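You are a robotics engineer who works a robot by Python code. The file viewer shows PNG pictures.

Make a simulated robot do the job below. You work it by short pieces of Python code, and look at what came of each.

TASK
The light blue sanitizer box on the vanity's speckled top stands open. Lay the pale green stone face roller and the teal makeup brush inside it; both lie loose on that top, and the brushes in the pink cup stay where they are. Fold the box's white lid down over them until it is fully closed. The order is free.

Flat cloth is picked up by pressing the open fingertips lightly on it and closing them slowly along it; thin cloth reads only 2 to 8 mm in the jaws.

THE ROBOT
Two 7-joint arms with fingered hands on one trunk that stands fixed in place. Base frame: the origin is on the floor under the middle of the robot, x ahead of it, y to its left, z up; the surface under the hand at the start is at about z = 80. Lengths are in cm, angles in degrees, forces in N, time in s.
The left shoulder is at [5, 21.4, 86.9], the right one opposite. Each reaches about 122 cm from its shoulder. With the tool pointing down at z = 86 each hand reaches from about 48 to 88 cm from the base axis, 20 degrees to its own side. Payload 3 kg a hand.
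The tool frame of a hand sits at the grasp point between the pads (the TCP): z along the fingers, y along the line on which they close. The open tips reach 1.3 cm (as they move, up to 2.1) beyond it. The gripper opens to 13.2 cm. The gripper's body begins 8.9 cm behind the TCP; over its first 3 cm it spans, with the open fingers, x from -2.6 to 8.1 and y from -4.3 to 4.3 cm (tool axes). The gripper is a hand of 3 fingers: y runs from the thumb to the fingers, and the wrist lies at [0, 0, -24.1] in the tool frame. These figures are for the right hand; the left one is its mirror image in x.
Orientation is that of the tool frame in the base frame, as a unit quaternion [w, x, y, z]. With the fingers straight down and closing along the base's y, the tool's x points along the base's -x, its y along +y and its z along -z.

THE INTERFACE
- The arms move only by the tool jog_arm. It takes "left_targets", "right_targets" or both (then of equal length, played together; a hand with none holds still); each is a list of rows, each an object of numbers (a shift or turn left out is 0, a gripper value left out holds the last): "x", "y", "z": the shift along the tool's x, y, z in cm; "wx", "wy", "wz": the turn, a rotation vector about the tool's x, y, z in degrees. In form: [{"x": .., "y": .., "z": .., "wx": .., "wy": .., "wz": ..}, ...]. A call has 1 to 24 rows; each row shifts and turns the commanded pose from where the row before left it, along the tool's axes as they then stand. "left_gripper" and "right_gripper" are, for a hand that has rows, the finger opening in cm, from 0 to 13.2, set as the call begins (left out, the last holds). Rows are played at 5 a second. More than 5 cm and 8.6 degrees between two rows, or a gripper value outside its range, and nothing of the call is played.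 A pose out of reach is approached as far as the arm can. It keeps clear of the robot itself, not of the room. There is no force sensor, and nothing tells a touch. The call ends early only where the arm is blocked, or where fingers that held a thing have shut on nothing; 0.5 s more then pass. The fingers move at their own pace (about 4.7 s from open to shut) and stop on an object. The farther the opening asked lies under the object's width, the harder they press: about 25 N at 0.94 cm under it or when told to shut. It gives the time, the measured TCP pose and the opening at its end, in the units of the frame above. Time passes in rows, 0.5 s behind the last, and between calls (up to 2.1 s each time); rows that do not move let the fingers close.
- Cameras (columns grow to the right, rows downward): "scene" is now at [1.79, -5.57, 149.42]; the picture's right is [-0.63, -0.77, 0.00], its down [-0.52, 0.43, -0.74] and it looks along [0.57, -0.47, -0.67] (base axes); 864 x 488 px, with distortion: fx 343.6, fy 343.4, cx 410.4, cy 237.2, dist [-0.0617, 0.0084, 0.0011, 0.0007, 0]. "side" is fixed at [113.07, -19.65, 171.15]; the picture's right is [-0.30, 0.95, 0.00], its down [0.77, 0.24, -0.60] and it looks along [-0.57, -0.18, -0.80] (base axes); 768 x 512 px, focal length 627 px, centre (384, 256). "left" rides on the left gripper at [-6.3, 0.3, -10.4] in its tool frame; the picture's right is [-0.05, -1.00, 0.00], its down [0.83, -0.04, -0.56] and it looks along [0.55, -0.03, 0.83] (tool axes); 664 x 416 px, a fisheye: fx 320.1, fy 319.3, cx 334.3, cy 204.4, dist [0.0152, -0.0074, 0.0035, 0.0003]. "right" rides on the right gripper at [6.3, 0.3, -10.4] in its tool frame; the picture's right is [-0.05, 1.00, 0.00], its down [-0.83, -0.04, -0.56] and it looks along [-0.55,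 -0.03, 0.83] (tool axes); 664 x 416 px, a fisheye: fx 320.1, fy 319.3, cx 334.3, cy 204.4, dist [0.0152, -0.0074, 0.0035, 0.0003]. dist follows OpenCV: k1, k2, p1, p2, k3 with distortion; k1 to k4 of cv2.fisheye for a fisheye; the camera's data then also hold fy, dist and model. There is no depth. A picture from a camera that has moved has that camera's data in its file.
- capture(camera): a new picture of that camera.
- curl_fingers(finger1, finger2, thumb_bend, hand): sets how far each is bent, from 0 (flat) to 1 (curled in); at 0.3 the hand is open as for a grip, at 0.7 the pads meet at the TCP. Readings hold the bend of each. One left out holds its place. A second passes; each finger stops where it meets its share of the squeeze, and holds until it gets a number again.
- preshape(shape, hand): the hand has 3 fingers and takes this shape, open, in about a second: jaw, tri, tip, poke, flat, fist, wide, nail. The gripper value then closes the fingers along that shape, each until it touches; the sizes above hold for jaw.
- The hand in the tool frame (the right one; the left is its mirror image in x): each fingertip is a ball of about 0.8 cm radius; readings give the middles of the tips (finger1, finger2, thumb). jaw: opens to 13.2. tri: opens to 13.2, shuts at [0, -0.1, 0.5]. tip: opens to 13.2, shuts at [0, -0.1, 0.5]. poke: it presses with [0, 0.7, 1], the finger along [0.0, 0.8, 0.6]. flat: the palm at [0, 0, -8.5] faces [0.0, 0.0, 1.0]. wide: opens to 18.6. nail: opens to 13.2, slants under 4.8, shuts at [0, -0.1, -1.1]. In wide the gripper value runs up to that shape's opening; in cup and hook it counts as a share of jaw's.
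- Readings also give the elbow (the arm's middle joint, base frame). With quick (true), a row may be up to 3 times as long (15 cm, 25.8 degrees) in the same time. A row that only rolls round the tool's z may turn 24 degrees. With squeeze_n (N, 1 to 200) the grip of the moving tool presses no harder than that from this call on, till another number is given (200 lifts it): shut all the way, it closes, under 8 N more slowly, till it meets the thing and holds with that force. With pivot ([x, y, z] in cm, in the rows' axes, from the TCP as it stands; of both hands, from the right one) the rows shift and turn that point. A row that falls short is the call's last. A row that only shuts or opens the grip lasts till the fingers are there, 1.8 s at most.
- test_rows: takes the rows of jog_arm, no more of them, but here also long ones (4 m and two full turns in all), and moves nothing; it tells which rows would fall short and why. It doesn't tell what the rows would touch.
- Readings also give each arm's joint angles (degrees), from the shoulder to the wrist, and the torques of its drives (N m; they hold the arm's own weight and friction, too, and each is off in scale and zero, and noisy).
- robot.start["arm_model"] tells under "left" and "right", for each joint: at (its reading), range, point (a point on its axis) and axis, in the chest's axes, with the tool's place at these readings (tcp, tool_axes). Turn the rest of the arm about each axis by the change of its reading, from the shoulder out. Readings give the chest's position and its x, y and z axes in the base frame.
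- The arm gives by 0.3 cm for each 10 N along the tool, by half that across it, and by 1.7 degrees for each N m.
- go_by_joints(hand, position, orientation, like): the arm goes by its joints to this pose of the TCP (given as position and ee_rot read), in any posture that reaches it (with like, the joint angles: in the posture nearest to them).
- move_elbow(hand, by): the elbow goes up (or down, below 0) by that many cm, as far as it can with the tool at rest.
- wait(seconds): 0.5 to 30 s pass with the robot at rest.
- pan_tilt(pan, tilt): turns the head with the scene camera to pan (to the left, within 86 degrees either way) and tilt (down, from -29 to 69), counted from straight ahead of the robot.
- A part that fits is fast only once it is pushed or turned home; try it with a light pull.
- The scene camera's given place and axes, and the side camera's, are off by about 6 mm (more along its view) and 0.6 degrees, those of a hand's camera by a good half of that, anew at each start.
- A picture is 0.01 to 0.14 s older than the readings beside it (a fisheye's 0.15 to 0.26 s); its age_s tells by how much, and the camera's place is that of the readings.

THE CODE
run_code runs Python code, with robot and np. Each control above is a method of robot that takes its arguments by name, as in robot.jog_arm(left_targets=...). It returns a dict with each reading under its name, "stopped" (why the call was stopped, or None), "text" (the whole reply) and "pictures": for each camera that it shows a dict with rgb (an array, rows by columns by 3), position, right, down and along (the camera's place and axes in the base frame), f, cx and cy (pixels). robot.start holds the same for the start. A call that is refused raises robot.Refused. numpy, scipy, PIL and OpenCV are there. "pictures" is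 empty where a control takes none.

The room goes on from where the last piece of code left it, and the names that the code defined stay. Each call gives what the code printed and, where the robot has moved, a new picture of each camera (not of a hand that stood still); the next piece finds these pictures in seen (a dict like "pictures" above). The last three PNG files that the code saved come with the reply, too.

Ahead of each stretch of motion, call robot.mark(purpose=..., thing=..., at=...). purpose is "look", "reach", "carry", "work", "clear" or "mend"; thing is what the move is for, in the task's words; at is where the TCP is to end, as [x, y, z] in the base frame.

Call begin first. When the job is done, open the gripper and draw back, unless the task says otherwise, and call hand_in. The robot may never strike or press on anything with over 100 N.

Request:
begin()

```text
The code runs in /workdir/runs/start0.
time_s: 0.0
left_position: [43.16, -7.07, 117.16]
left_ee_rot: [0.0, 0.245, 0.969, -0.001]
left_width: 13.19
left_shape: jaw
left_bend: [0.3, 0.3, 0.3]
left_fingertips: [[-1.32, 7.4, 0.48], [1.23, 7.42, 0.46], [-0.03, -7.45, 0.4]]
left_joint angles: [-37.4, 4.2, 0.4, 16.7, -0.9, 33.5, 98.7]
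left_joint torques: [-0.42, -10.62, 0.05, -3.92, 0.0, -0.1, -0.21]
left_elbow: [22.98, 8.3, 147.79]
right_position: [41.52, -47.35, 115.69]
right_ee_rot: [0.0, 0.245, 0.969, 0.0]
right_width: 13.21
right_shape: jaw
right_bend: [0.3, 0.3, 0.3]
right_fingertips: [[1.22, 7.44, 0.5], [-1.22, 7.43, 0.49], [-0.09, -7.54, 0.39]]
right_joint angles: [34.3, 2.7, 0.7, 19.1, -1.4, 31.9, -96.2]
right_joint torques: [-0.14, -10.58, -0.39, -5.01, 0.08, 0.09, 0.13]
right_elbow: [21.08, -33.34, 148.2]
chest position: [0.02, -0.02, 95.36]
chest axes: [[1.0, 0.0, 0.0], [0.0, 1.0, 0.0], [0.0, 0.0, 1.0]]
head pan, tilt: [-39.3, 42.2]
at 0 s; pictures: scene, right, left, side
```

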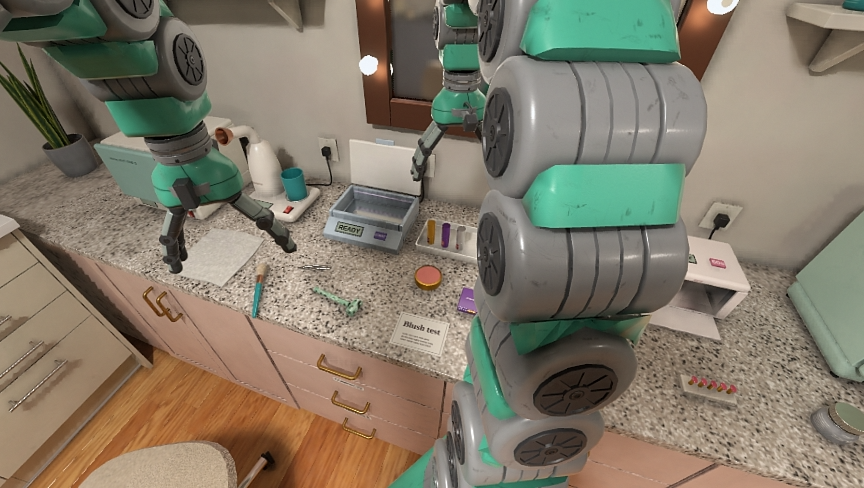

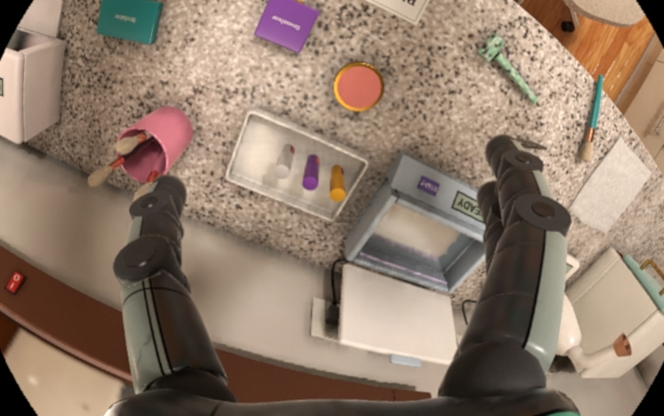

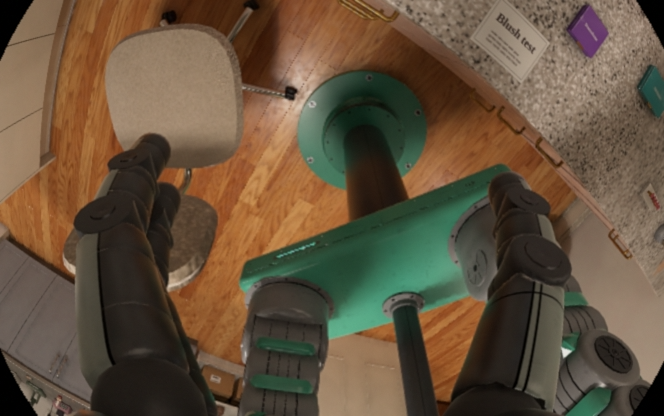

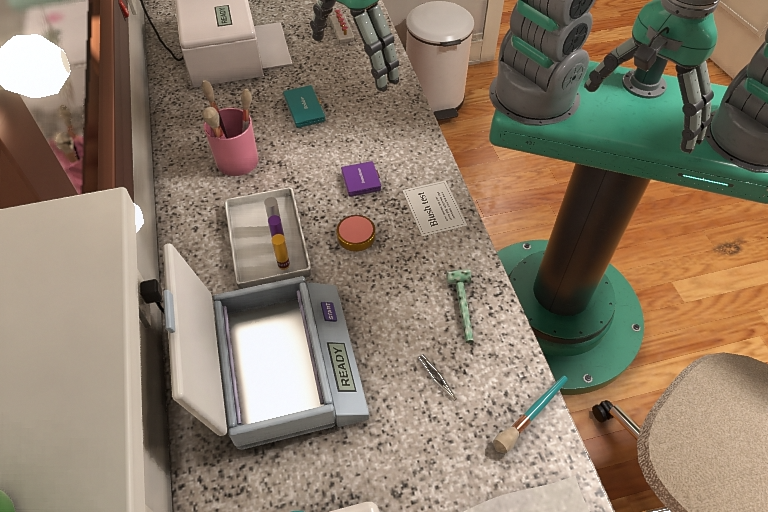

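```python
import cv2, json
from PIL import Image
S=robot.start
for k,v in S.items():
    if k not in('pictures','text'): print(k, v)
for c,p in S['pictures'].items():
    print(c,{k:v for k,v in p.items() if k!='rgb'})
    Image.fromarray(p['rgb']).save(f's_{c}.png')
def crop(rgb,x0,y0,x1,y1,s,name,grid=True):
    im=cv2.resize(rgb[y0:y1,x0:x1],None,fx=s,fy=s,interpolation=cv2.INTER_CUBIC)
    if grid:
        st=10 if (x1-x0)<170 else 20 if (x1-x0)<400 else 50
        for x in range((x0//st+1)*st,x1,st):
            X=int((x-x0+.5)*s); cv2.line(im,(X,0),(X,8),(255,0,0),1); cv2.putText(im,str(x),(X-12,20),0,0.4,(255,255,0),1)
        for y in range((y0//st+1)*st,y1,st):
            Y=int((y-y0+.5)*s); cv2.line(im,(0,Y),(8,Y),(255,0,0),1); cv2.putText(im,str(y),(10,Y+4),0,0.4,(255,255,0),1)
    Image.fromarray(im).save(name)
crop(S['pictures']['side']['rgb'],400,250,600,470,5,'a.png')
crop(S['pictures']['side']['rgb'],140,230,390,460,4,'b.png')
crop(S['pictures']['scene']['rgb'],230,120,450,330,5,'c.png')
```

```text
stopped None
time_s 0.0
left_position [43.16, -7.07, 117.16]
left_ee_rot [0.0, 0.245, 0.969, -0.001]
left_width 13.19
left_shape jaw
left_bend [0.3, 0.3, 0.3]
left_fingertips [[-1.32, 7.4, 0.48], [1.23, 7.42, 0.46], [-0.03, -7.45, 0.4]]
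left_joint angles [-37.4, 4.2, 0.4, 16.7, -0.9, 33.5, 98.7]
left_joint torques [-0.42, -10.62, 0.05, -3.92, 0.0, -0.1, -0.21]
left_elbow [22.98, 8.3, 147.79]
right_position [41.52, -47.35, 115.69]
right_ee_rot [0.0, 0.245, 0.969, 0.0]
right_width 13.21
right_shape jaw
right_bend [0.3, 0.3, 0.3]
right_fingertips [[1.22, 7.44, 0.5], [-1.22, 7.43, 0.49], [-0.09, -7.54, 0.39]]
right_joint angles [34.3, 2.7, 0.7, 19.1, -1.4, 31.9, -96.2]
right_joint torques [-0.14, -10.58, -0.39, -5.01, 0.08, 0.09, 0.13]
right_elbow [21.08, -33.34, 148.2]
chest position [0.02, -0.02, 95.36]
chest axes [[1.0, 0.0, 0.0], [0.0, 1.0, 0.0], [0.0, 0.0, 1.0]]
head pan, tilt [-39.3, 42.2]
arm_model {'left': {'at': [-37.43, 4.17, 0.44, 16.72, -0.87, 33.54, 98.65], 'range': [[-141.0, 141.0], [-24.0, 37.0], [-36.0, 36.0], [-17.0, 37.0], [-164.0, 164.0], [-39.0, 39.0], [-172.0, 172.0]], 'point': [[5.0, 21.38, -8.5], [6.31, 20.37, 15.05], [8.95, 18.43, 29.84], [23.1, 8.1, 52.6], [29.04, 3.61, 53.99], [43.07, -7.0, 45.93], [43.07, -7.0, 39.93]], 'axis': [[0.0, 0.0, 1.0], [1.8235, 2.3822, 0.0], [-1.5505, 1.1868, 0.4328], [2.4205, 3.184, -0.0599], [-0.7842, 0.5927, -0.184], [1.8089, 2.3933, -0.0001], [0.0002, -0.0001, 1.0]], 'slides': [False, False, False, False, False, False, False], 'tcp': [43.07, -7.0, 21.79], 'tool_axes': [[-0.8794, 0.4761, 0.0002], [0.4761, 0.8794, 0.0], [-0.0002, 0.0001, -1.0]]}, 'right': {'at': [34.29, 2.67, 0.69, 19.07, -1.37, 31.91, -96.19], 'range': [[-141.0, 141.0], [-24.0, 37.0], [-36.0, 36.0], [-17.0, 37.0], [-164.0, 164.0], [-39.0, 39.0], [-172.0, 172.0]], 'point': [[5.0, -21.37, -8.5], [5.87, -21.97, 15.11], [7.57, -23.24, 30.11], [21.15, -33.22, 52.78], [27.35, -37.5, 53.54], [41.6, -47.34, 44.42], [41.6, -47.34, 38.42]], 'axis': [[0.0, 0.0, -1.0], [1.6902, 2.4785, 0.0], [1.6362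, -1.1158, -0.2787], [2.264, 3.2962, 0.095], [0.8188, -0.5653, 0.0998], [1.7044, 2.4688, -0.0003], [0.0, -0.0001, -1.0]], 'slides': [False, False, False, False, False, False, False], 'tcp': [41.6, -47.34, 20.28], 'tool_axes': [[-0.8794, 0.476, -0.0001], [0.476, 0.8794, -0.0001], [0.0, -0.0001, -1.0]]}}
scene {'position': array([  1.79,  -5.57, 149.42]), 'right': array([-0.6338, -0.7735,  0.    ]), 'down': array([-0.5191,  0.4254, -0.7414]), 'along': array([ 0.5734, -0.4699, -0.6711]), 'f': 343.6, 'cx': 410.4, 'cy': 237.2, 'fy': 343.4, 'dist': array([-0.0617,  0.0084,  0.0011,  0.0007,  0.    ]), 'model': 'radial', 'age_s': 0.027}
right {'position': array([ 36.24, -44.07, 125.97]), 'right': array([5.219e-01, 8.530e-01, 1.000e-04]), 'down': array([ 0.7089, -0.4337,  0.5563]), 'along': array([ 0.4746, -0.2902, -0.831 ]), 'f': 320.1, 'cx': 334.3, 'cy': 204.4, 'fy': 319.3, 'dist': array([ 0.0152, -0.0074,  0.0035,  0.0003]), 'model': 'fisheye', 'age_s': 0.204}
left {'position': array([ 48.71,  -9.62, 127.48]), 'right': array([-0.4296, -0.903 ,  0.0014]), 'down': array([-0.7505,  0.3578,  0.5555]), 'along': array([-0.5021,  0.2375, -0.8315]), 'f': 320.1, 'cx': 334.3, 'cy': 204.4, 'fy': 319.3, 'dist': array([ 0.0152, -0.0074,  0.0035,  0.0003]), 'model': 'fisheye', 'age_s': 0.248}
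side {'position': array([113.07, -19.65, 171.15]), 'right': array([-0.3031,  0.953 ,  0.    ]), 'down': array([ 0.7652,  0.2434, -0.596 ]), 'along': array([-0.5679, -0.1806, -0.803 ]), 'f': 627.1, 'cx': 384.0, 'cy': 256.0, 'age_s': 0.023}
at 0 s; pictures: a.png, b.png, c.png
```

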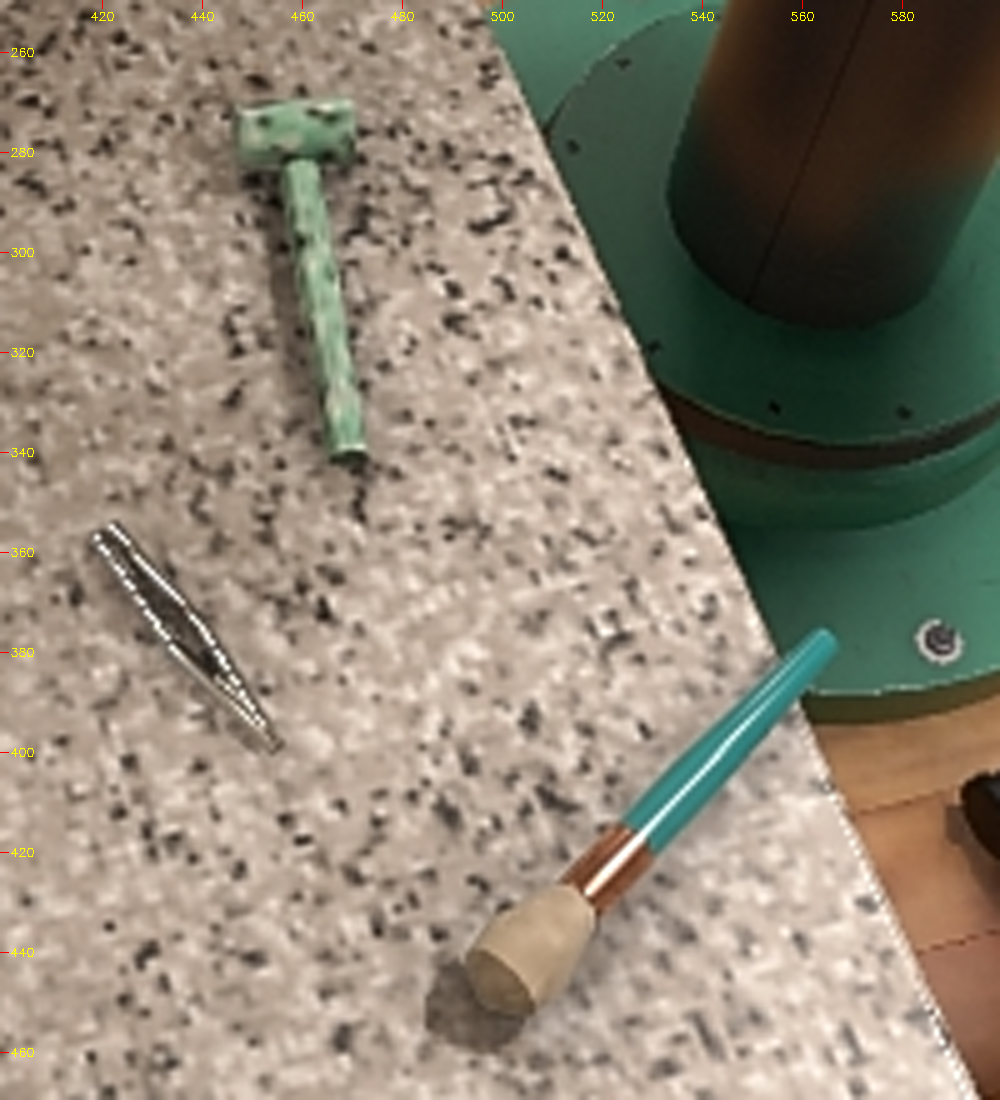

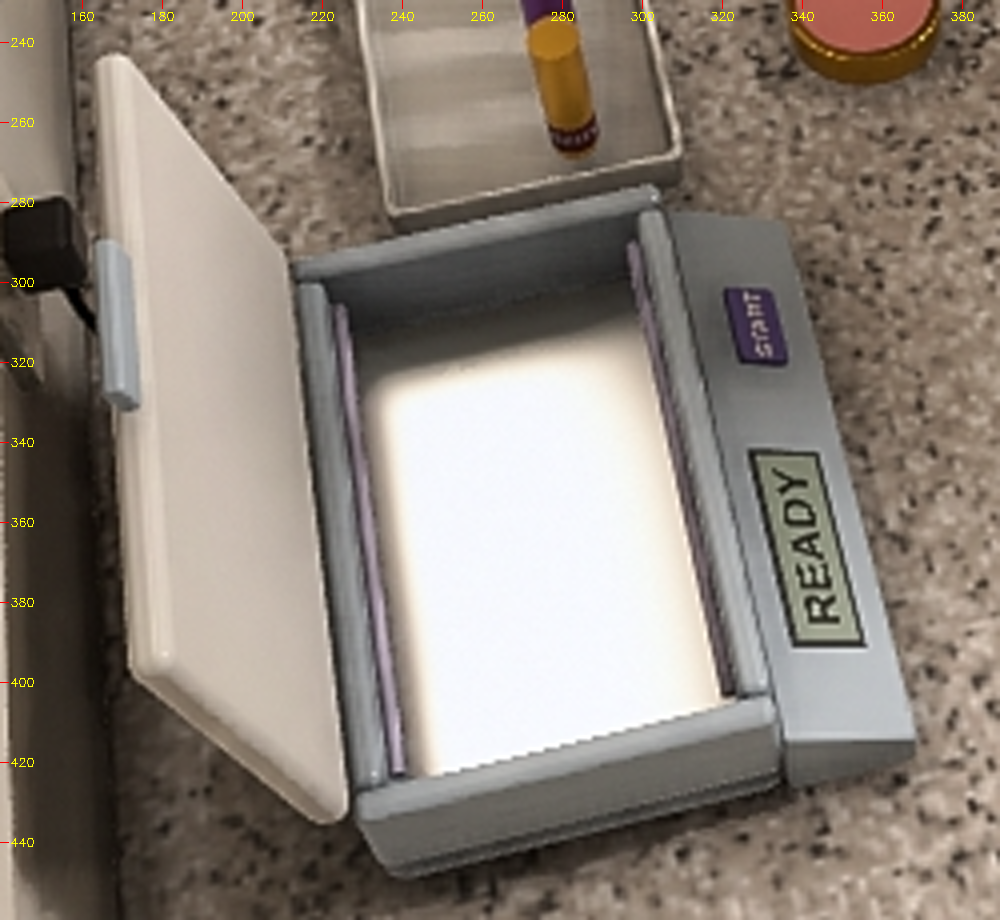

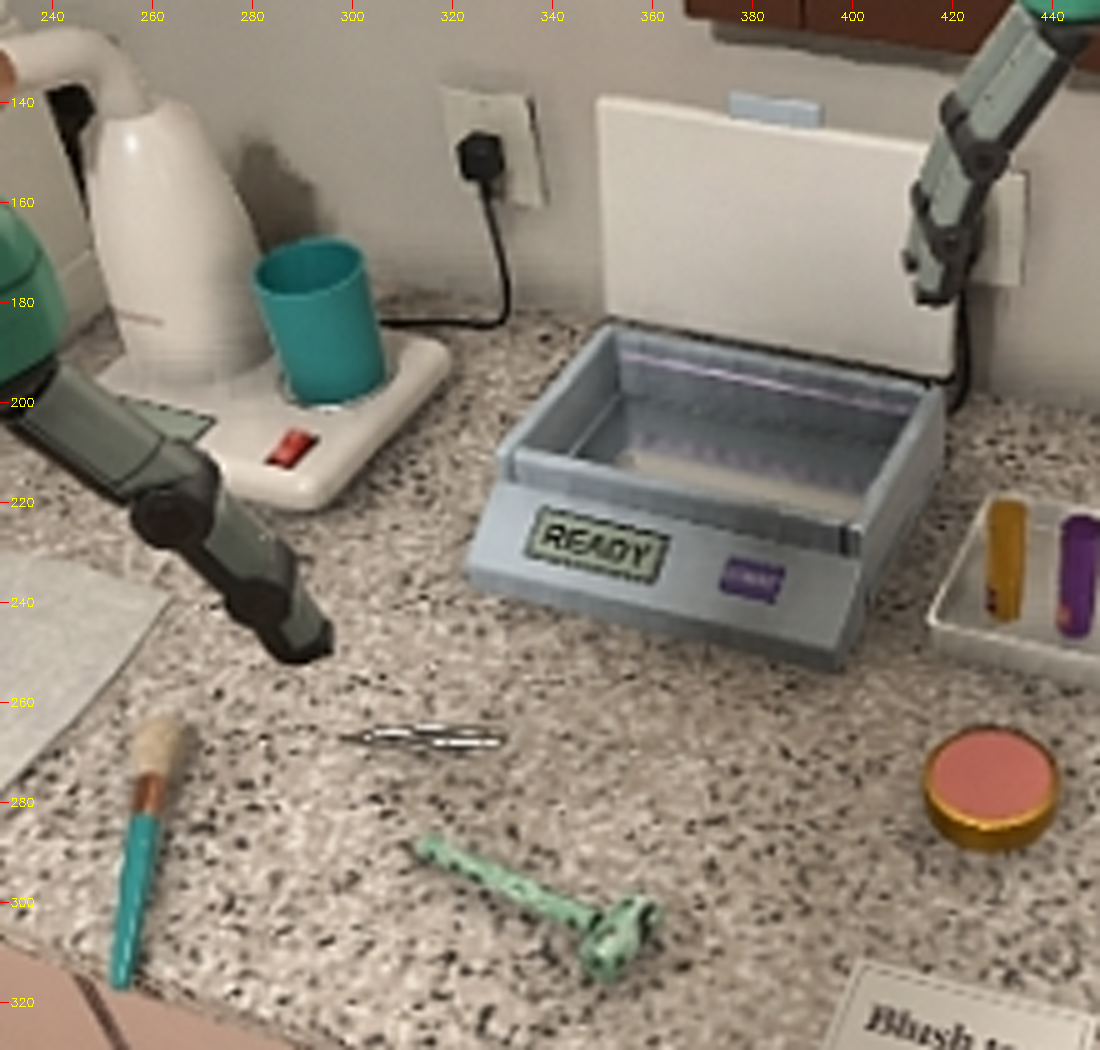

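```python
from scipy.spatial.transform import Rotation as Rot
np.set_printoptions(precision=2,suppress=True,linewidth=150)
def KD(p):
    return np.array([[p['f'],0,p['cx']],[0,p.get('fy',p['f']),p['cy']],[0,0,1.]]), p.get('dist'), p.get('model')
def ray(p,uv):
    K,D,m=KD(p); pt=np.array([[uv]],float)
    if m=='fisheye': n=cv2.fisheye.undistortPoints(pt,K,np.array(D))[0,0]
    elif D is not None: n=cv2.undistortPointsIter(pt,K,np.array(D),None,None,(3,100,1e-9))[0,0]
    else: n=[(uv[0]-K[0,2])/K[0,0],(uv[1]-K[1,2])/K[1,1]]
    d=np.array(p['right'])*n[0]+np.array(p['down'])*n[1]+np.array(p['along'])
    return np.array(p['position'],float), d/np.linalg.norm(d)
def proj(p,X):
    K,D,m=KD(p); X=np.atleast_2d(np.array(X,float))
    Rm=np.array([p['right'],p['down'],p['along']]); C=(X-p['position'])@Rm.T
    if m=='fisheye': uv=cv2.fisheye.projectPoints(C[None],np.zeros(3),np.zeros(3),K,np.array(D))[0][0]
    else: uv=cv2.projectPoints(C,np.zeros(3),np.zeros(3),K,np.array(D) if D is not None else None)[0][:,0]
    return uv
def onz(p,uv,z):
    o,d=ray(p,uv); return o+d*(z-o[2])/d[2]
def tri(obs):
    A=np.zeros((3,3));b=np.zeros(3);rs=[]
    for p,uv in obs:
        o,d=ray(p,uv);M=np.eye(3)-np.outer(d,d);A+=M;b+=M@o;rs.append((o,M))
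    X=np.linalg.solve(A,b)
    return X,np.array([np.linalg.norm(M@(X-o)) for o,M in rs])
P0=S['pictures']
crop(P0['right']['rgb'],460,20,630,180,6,'a.png')
crop(P0['right']['rgb'],300,130,520,385,4,'b.png')
crop(P0['right']['rgb'],200,0,440,230,4,'c.png')
sc,sd,rh=P0['scene'],P0['side'],P0['right']
for n,a,b in [('roller end',(314,288.5),(469,340.5)),('roller head',(353,306.5),(458.5,275.8)),('brush end',(253.3,316.5),(564.5,376.5)),('ferrule/teal',(258.3,282.3),(526.7,417)),('brush tip',(262,263.5),(499,446.5)),
  ('box FL top',(329.5,210),(325.5,406)),('box BL top',(351,184.5),(228.5,430)),('box FR top',(403.5,226.5),(303,276.5)),('box BR top',(418,197),(213,295)),('lid L top',(349,139),(180,393)),('blush top',(427.5,274.5),(355.5,229))]:
    print(n,*tri([(sc,a),(sd,b)]))
```

```text
roller end [ 61.14 -21.81  80.57] [0.26 0.26]
roller head [ 49.54 -26.42  81.19] [0.24 0.24]
brush end [62.81 -6.1  80.42] [0.34 0.34]
ferrule/teal [ 71.65 -10.9   81.36] [0.53 0.53]
brush tip [ 77.39 -14.11  81.57] [0.66 0.66]
box FL top [ 80.96 -38.73  86.04] [0.06 0.06]
box BL top [ 88.35 -50.69  86.19] [0.37 0.37]
box FR top [ 60.67 -50.78  85.97] [0.49 0.49]
box BR top [ 68.66 -63.05  86.3 ] [0.4 0.4]
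lid L top [ 90.2  -53.   100.98] [0.43 0.43]
blush top [ 45.45 -46.86  81.79] [0.26 0.26]
at 0 s; pictures: a.png, b.png, c.png
```

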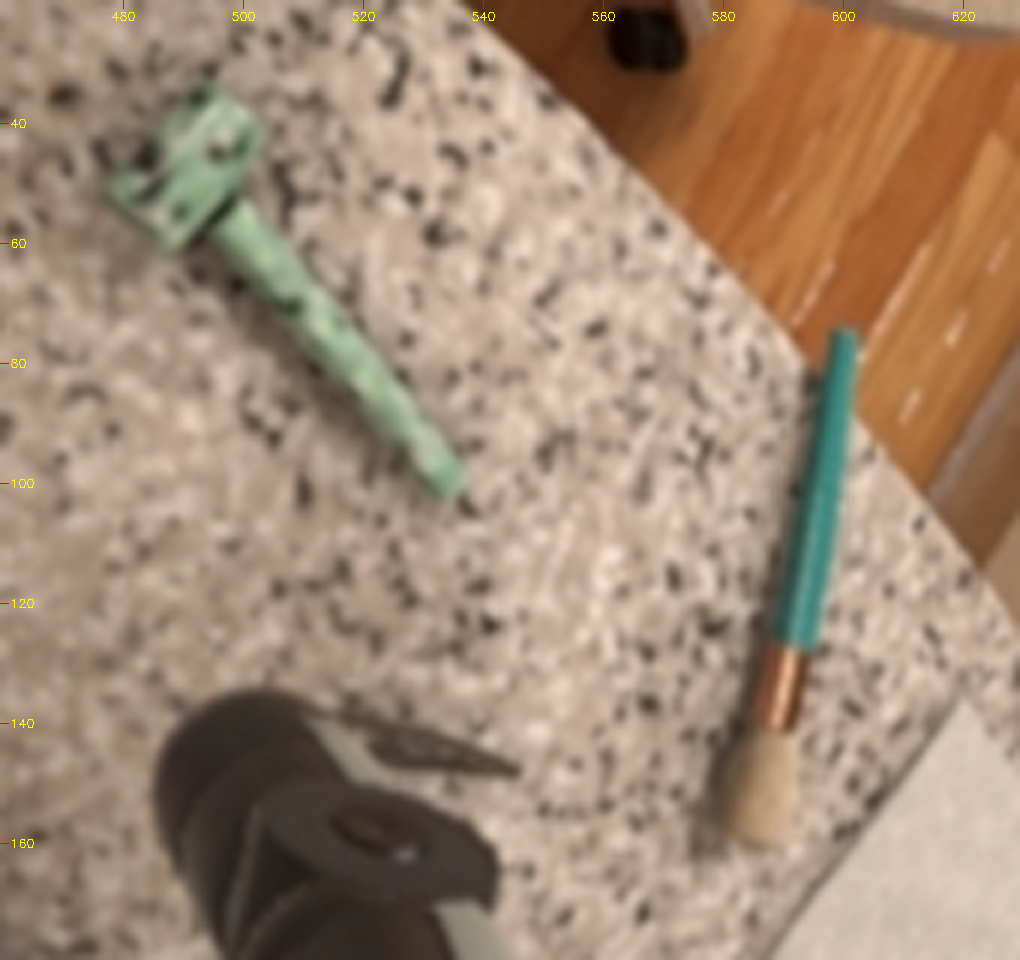

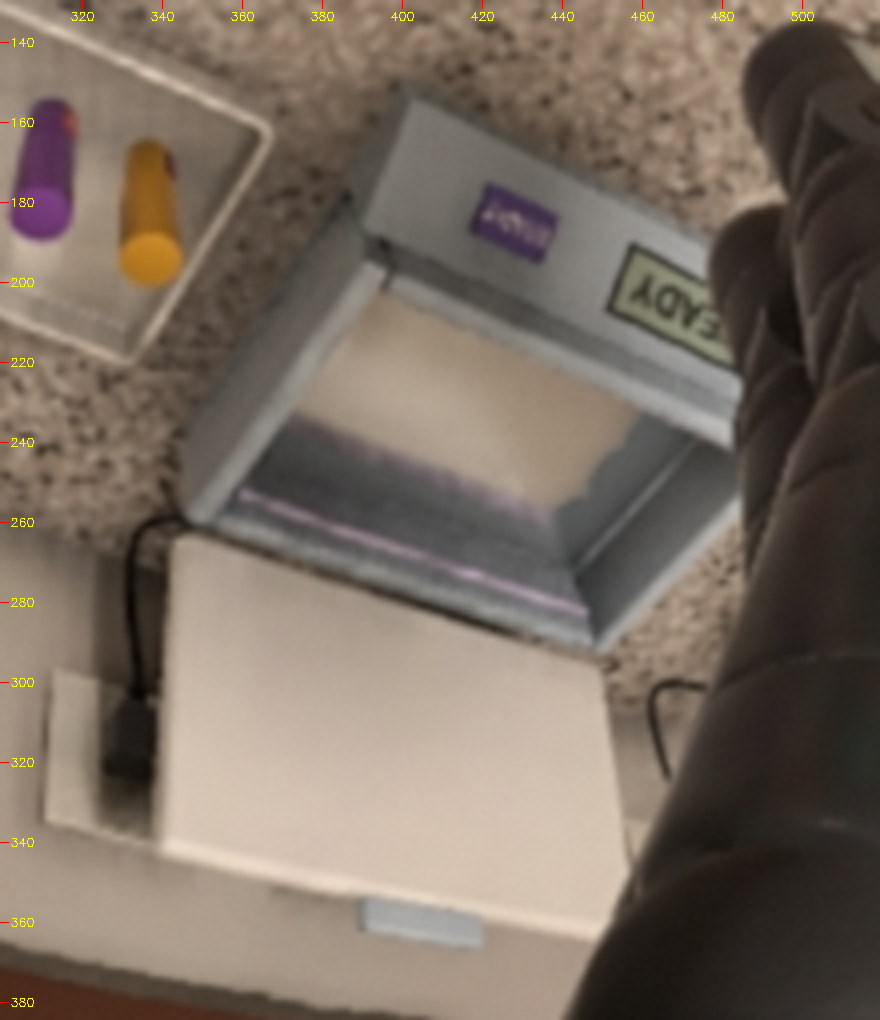

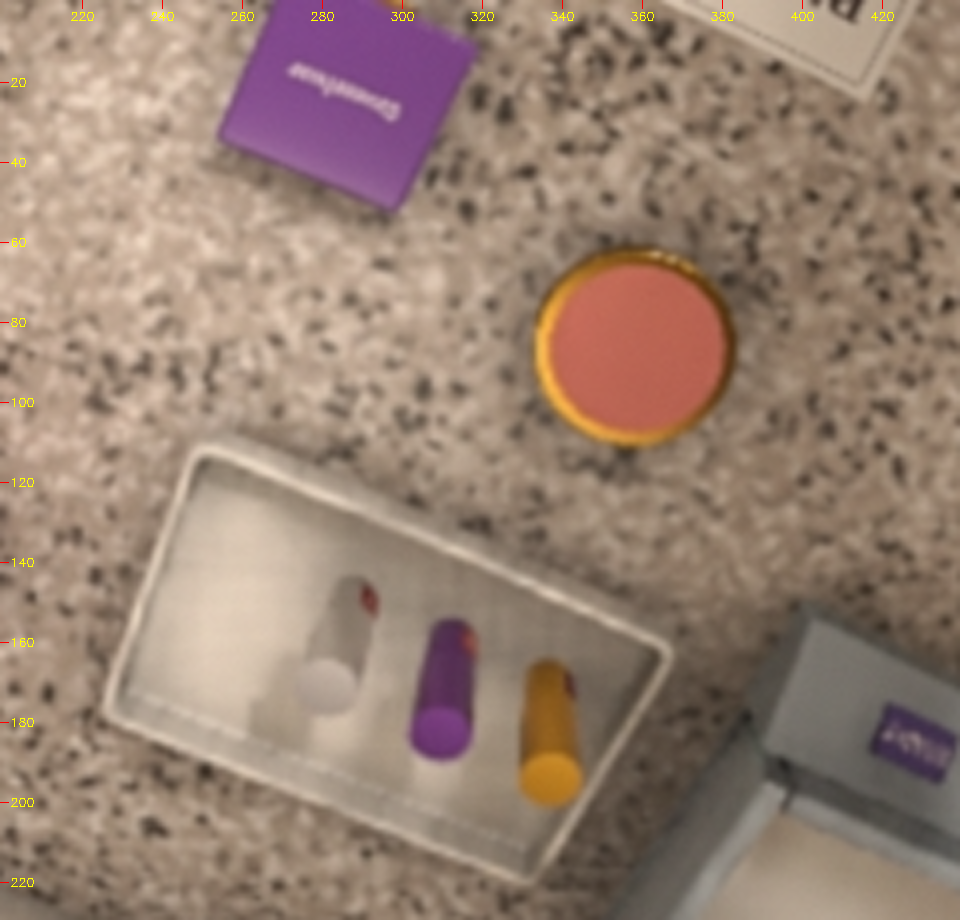

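```python
def ortho(p,z,x0=20,x1=110,y0=-85,y1=5,s=10):
    xs=np.arange(x0,x1,1/s); ys=np.arange(y1,y0,-1/s)
    XX,YY=np.meshgrid(xs,ys)
    X=np.c_[XX.ravel(),YY.ravel(),np.full(XX.size,z)]
    uv=proj2(p,X).astype(np.float32).reshape(XX.shape+(2,))
    return cv2.remap(p['rgb'],uv[...,0],uv[...,1],cv2.INTER_CUBIC)
def proj2(p,X):
    K,D,m=KD(p); X=np.atleast_2d(np.array(X,float))
    Rm=np.array([p['right'],p['down'],p['along']]); C=(X-p['position'])@Rm.T
    if m=='fisheye':
        r=np.hypot(C[:,0],C[:,1])+1e-12; th=np.arctan2(r,C[:,2]); td=th*(1+D[0]*th**2+D[1]*th**4+D[2]*th**6+D[3]*th**8)
        x=C[:,0]/r*td;y=C[:,1]/r*td
    else:
        x=C[:,0]/C[:,2];y=C[:,1]/C[:,2]
        if D is not None:
            r2=x*x+y*y;k=1+D[0]*r2+D[1]*r2**2+D[4]*r2**3
            x,y=x*k+2*D[2]*x*y+D[3]*(r2+2*x*x), y*k+D[2]*(r2+2*y*y)+2*D[3]*x*y
    return np.c_[K[0,0]*x+K[0,2],K[1,1]*y+K[1,2]]
O={c:ortho(P0[c],80) for c in P0}
Image.fromarray(np.vstack([np.hstack([O['scene'],O['side']]),np.hstack([O['right'],O['left']])])).save('a.png')
```

```text
at 0 s; pictures: a.png
```

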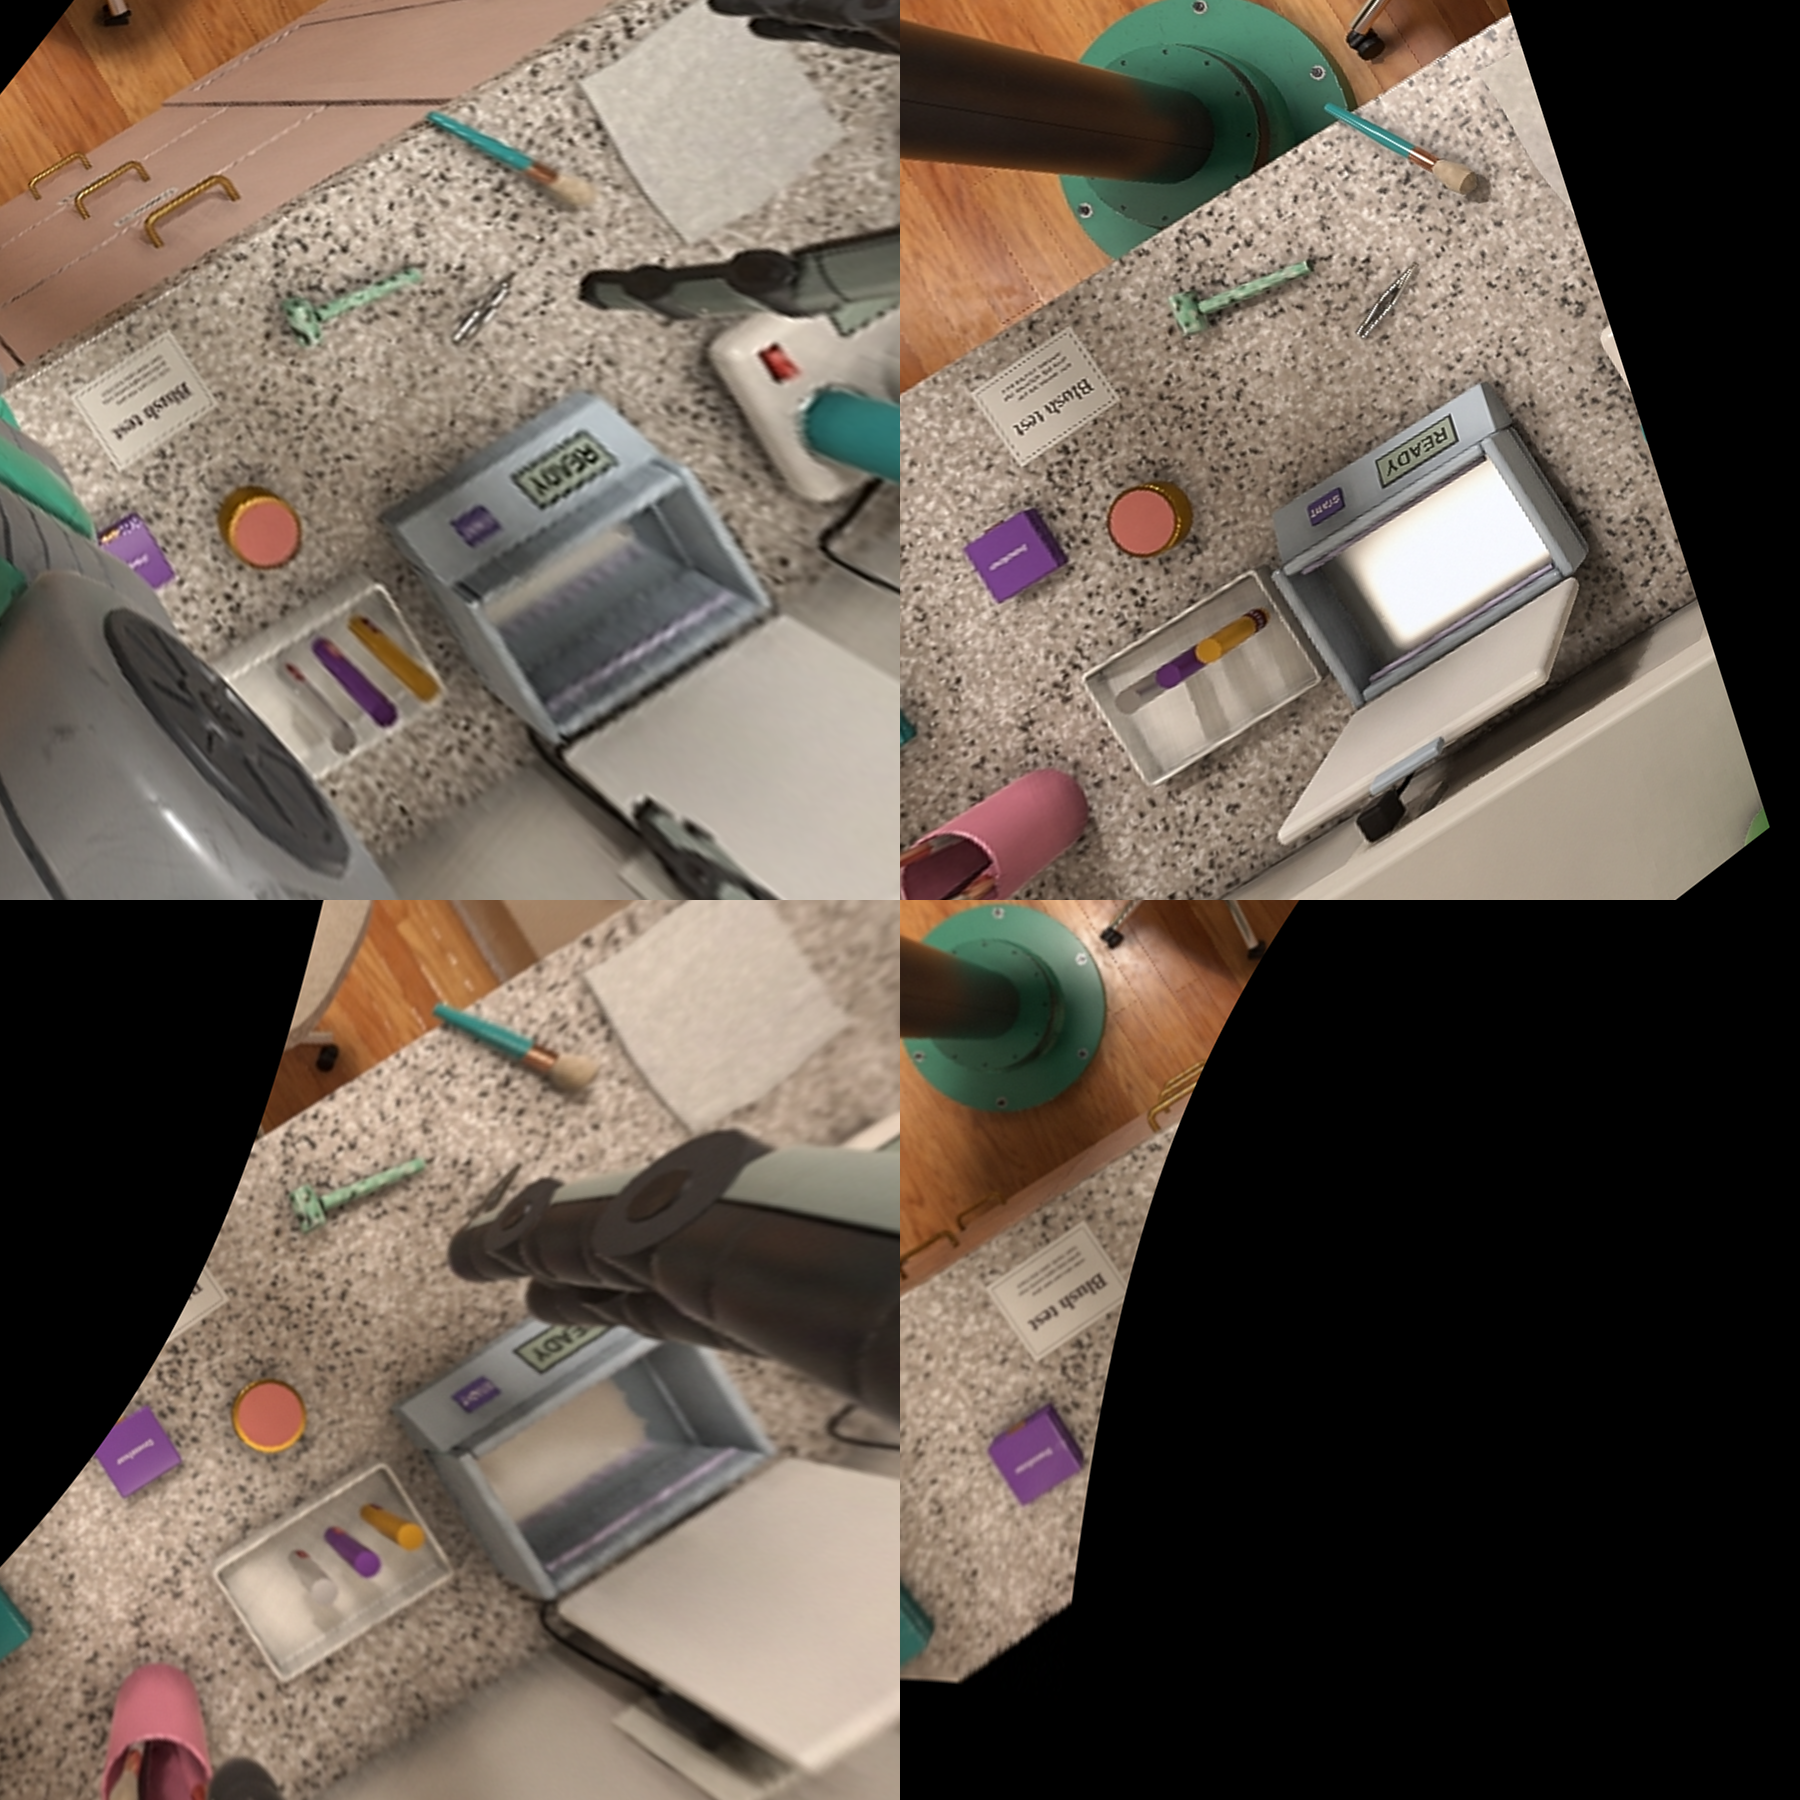

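```python
from scipy.optimize import least_squares
X0,X1,Y0,Y1,SS=0,110,-90,10,10
def gr(im):
    g=cv2.cvtColor(im,cv2.COLOR_RGB2GRAY).astype(np.float32)
    return cv2.GaussianBlur(g,(0,0),1.5)-cv2.GaussianBlur(g,(0,0),8)
def match(pa,pb,z=80,h=22,r=25,step=30,thr=0.72):
    Oa=ortho(pa,z,X0,X1,Y0,Y1,SS);Ob=ortho(pb,z,X0,X1,Y0,Y1,SS)
    A=gr(Oa);B=gr(Ob);out=[]
    hsv=cv2.cvtColor(Oa,cv2.COLOR_RGB2HSV)
    for y in range(h+r,A.shape[0]-h-r,step):
        for x in range(h+r,A.shape[1]-h-r,step):
            t=A[y-h:y+h+1,x-h:x+h+1]
            if Oa[y-h:y+h+1,x-h:x+h+1].sum(2).min()==0 or Ob[y-h:y+h+1,x-h:x+h+1].sum(2).min()==0: continue
            if np.percentile(hsv[y-h:y+h+1,x-h:x+h+1,1],98)>100: continue
            if min(t[:h,:h].std(),t[h:,:h].std(),t[:h,h:].std(),t[h:,h:].std())<7: continue
            m=cv2.matchTemplate(B[y-h-r:y+h+r+1,x-h-r:x+h+r+1],t,cv2.TM_CCOEFF_NORMED)
            _,mx,_,(i,j)=cv2.minMaxLoc(m)
            if mx<thr or i in(0,2*r) or j in(0,2*r): continue
            m2=m.copy(); m2[max(0,j-6):j+7,max(0,i-6):i+7]=-1
            if m2.max()>mx-0.25: continue
            dx=(m[j,i-1]-m[j,i+1])/(2*(m[j,i-1]-2*mx+m[j,i+1]));dy=(m[j-1,i]-m[j+1,i])/(2*(m[j-1,i]-2*mx+m[j+1,i]))
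            Xa=[X0+x/SS,Y1-y/SS,z];Xb=[X0+(x+i+dx-r)/SS,Y1-(y+j+dy-r)/SS,z]
            out.append(np.r_[proj2(pa,Xa)[0],proj2(pb,Xb)[0]])
    return np.array(out)
def rays_cam(p,uv):
    K,D,m=KD(p); pt=np.array(uv,float).reshape(-1,1,2).copy()
    if m=='fisheye': n=cv2.fisheye.undistortPoints(pt,K,np.array(D))[:,0]
    elif D is not None: n=cv2.undistortPointsIter(pt,K,np.array(D),None,None,(3,100,1e-9))[:,0]
    else: n=(pt[:,0]-K[:2,2])/[K[0,0],K[1,1]]
    return np.c_[n,np.ones(len(n))]
def corr(p,c):
    q=dict(p); Rm=np.array([p['right'],p['down'],p['along']]).T
    R2=Rm@Rot.from_rotvec(np.radians(c[3:])).as_matrix()
    q['position']=np.array(p['position'])+Rm@c[:3]; q['right'],q['down'],q['along']=R2.T
    return q
def onz_n(p,n,z):
    d=n@np.array([p['right'],p['down'],p['along']]); o=p['position']
    return o+d*((z-o[2])/d[:,2])[:,None]
PAIRS=[]
def addpair(ca,pa,cb,pb,**k):
    m=match(pa,pb,**k); print(ca,cb,len(m))
    if len(m): PAIRS.append((ca,pa,rays_cam(pa,m[:,:2]),cb,pb,rays_cam(pb,m[:,2:])))
for a,b in [('side','scene'),('side','right'),('side','left'),('right','scene'),('left','scene')]: addpair(a,P0[a],b,P0[b])
CN=['side','scene','right','left']
def solve():
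    def res(v):
        C={c:v[6*i:6*i+6] for i,c in enumerate(CN)}; z=v[-1]; r=[]
        for ca,pa,na,cb,pb,nb in PAIRS:
            e=(onz_n(corr(pa,C[ca]),na,z)-onz_n(corr(pb,C[cb]),nb,z))[:,:2].ravel()
            r.append(e/0.06*min(1,np.sqrt(40/len(na))))
        for c in CN:
            s=0.4 if c in('side','scene') else 0.22
            r.append(C[c]/np.array([s,s,s*1.5,s,s,s]))
        r.append([(z-80)/1.5])
        return np.concatenate(r)
    v0=np.zeros(25);v0[-1]=80
    o=least_squares(res,v0,loss='soft_l1',f_scale=2)
    v=o.x;C={c:v[6*i:6*i+6] for i,c in enumerate(CN)}
    sdv=np.sqrt(np.diag(np.linalg.inv(o.jac.T@o.jac)))
    for i,c in enumerate(CN): print(c,C[c],sdv[6*i:6*i+6])
    print('z',v[-1],sdv[-1])
    for ca,pa,na,cb,pb,nb in PAIRS:
        e=(onz_n(corr(pa,C[ca]),na,v[-1])-onz_n(corr(pb,C[cb]),nb,v[-1]))[:,:2]
        print(ca,cb,np.median(e,0),np.median(np.abs(e)))
    return C,v[-1]
CC,ZT=solve()
```

```text
side scene 122
side right 119
side left 63
right scene 88
left scene 13
side [ 0.03  0.15 -0.4  -0.46 -0.08  0.03] [0.24 0.24 0.42 0.05 0.09 0.11]
scene [ 0.1   0.28  0.63  0.37 -1.08 -0.05] [0.2  0.2  0.31 0.05 0.11 0.09]
right [ 0.13  0.09 -0.43 -0.34  0.    0.27] [0.18 0.17 0.2  0.07 0.08 0.11]
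left [ 0.16 -0.02  0.2   0.09  0.07  0.11] [0.17 0.17 0.2  0.09 0.1  0.12]
z 79.70934874822139 0.3192691904969603
side scene [-0. -0.] 0.012231455072879704
side right [-0.  0.] 0.009331162955659167
side left [0. 0.] 0.008355123454638402
right scene [ 0. -0.] 0.010801672843012255
left scene [0.01 0.  ] 0.011944990077141782
at 0 s; pictures: none, as the robot has not moved
```

```python
def cams(P): return {c:corr(P[c],CC[c]) for c in P}
Q=cams(P0); sc,sd,rh=Q['scene'],Q['side'],Q['right']
pts={}
for n,a,b,c in [('roller end',(314,288.5),(469,340.2),(535,100)),('roller head',(353,306.5),(458.6,275.8),(490.5,47.7)),('brush end',(253.3,316.5),(564.5,376.5),(600.3,74.5)),('ferrule/teal',(258.3,282.8),(526.3,417.5),(591.7,127)),('brush tip',(262,265),(499,446.5),(585,157)),
  ('box FL top',(329.5,210),(325.8,406),None),('box BL top',(351,184.5),(228.5,430),(449,292)),('box FR top',(403.5,226.5),(303,276.5),(392.5,194)),('box BR top',(418,197),(212,295),(346.5,258)),('lid L top',(349,139.5),(181,393.5),None),('lid R top',None,(171,243.5),(339.5,340)),
  ('tab L',(375.3,138.3),(172,328),(420,364.5)),('tab R',(394,140.5),(168.5,290),(389.5,360.5)),('lid BL',(351,183),(225,432),(449,295)),('lid BR',(419,195),(212,296),(343,263)),('blush top',(427.5,274.5),(355.5,229),(359,86.5)),
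  ('panel FL',(323,233),(367.5,414),None),('panel FR',(397.5,249.5),(336.5,285),(402.5,153))]:
    X,e=tri([(p,u) for p,u in((sc,a),(sd,b),(rh,c)) if u]);pts[n]=X
    print(n,X,e)
# vanity frame
e1=onz(sd,(496,250),ZT);e2=onz(sd,(595,470),ZT);print(e1,e2,np.degrees(np.arctan2(*(e2-e1)[[1,0]])))
w1=onz(sd,(157,235),ZT);w2=onz(sd,(170,458),ZT);print('wall',w1,w2,np.degrees(np.arctan2(*(w2-w1)[[1,0]])))
d=pts['box FL top']-pts['box FR top'];print(np.degrees(np.arctan2(d[1],d[0])),np.linalg.norm(d))
d=pts['box BL top']-pts['box BR top'];print(np.degrees(np.arctan2(d[1],d[0])),np.linalg.norm(d))
crop(P0['scene']['rgb'],180,0,560,260,3,'a.png')
crop(P0['side']['rgb'],0,0,400,512,2,'b.png')
crop(P0['right']['rgb'],0,0,664,416,2,'c.png')
```

```text
roller end [ 62.36 -21.22  80.61] [0.13 0.13 0.03]
roller head [ 50.83 -25.94  81.06] [0.07 0.04 0.06]
brush end [63.94 -5.5  80.32] [0.09 0.05 0.05]
ferrule/teal [ 72.81 -10.25  81.11] [0.12 0.07 0.14]
brush tip [ 78.35 -13.24  81.33] [0.18 0.1  0.19]
box FL top [ 82.26 -37.91  86.42] [0.4 0.4]
box BL top [ 89.65 -49.68  86.65] [0.12 0.22 0.19]
box FR top [ 62.18 -49.89  86.28] [0.3  0.07 0.28]
box BR top [ 70.13 -62.24  86.45] [0.15 0.13 0.23]
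lid L top [ 91.41 -52.   101.36] [0.02 0.02]
lid R top [ 71.51 -64.59 101.09] [0.13 0.13]
tab L [ 84.23 -56.98 102.59] [0.21 0.18 0.11]
tab R [ 79.29 -60.28 102.66] [0.23 0.27 0.1 ]
lid BL [ 90.13 -49.94  86.93] [0.06 0.2  0.17]
lid BR [ 70.33 -62.66  86.82] [0.21 0.49 0.35]
blush top [ 46.86 -46.26  81.76] [0.04 0.04 0.07]
panel FL [ 79.62 -32.97  81.44] [0.04 0.04]
panel FR [ 59.35 -45.59  81.76] [0.23 0.23 0.02]
[ 42.24 -20.9   79.71] [77.02  0.84 79.71] 32.00613029309992
wall [ 57.86 -81.56  79.71] [ 94.13 -58.71  79.71] 32.21485225318876
30.827329838586646 23.37810833495768
32.76119062366378 23.215690501134894
at 0 s; pictures: a.png, b.png, c.png
```

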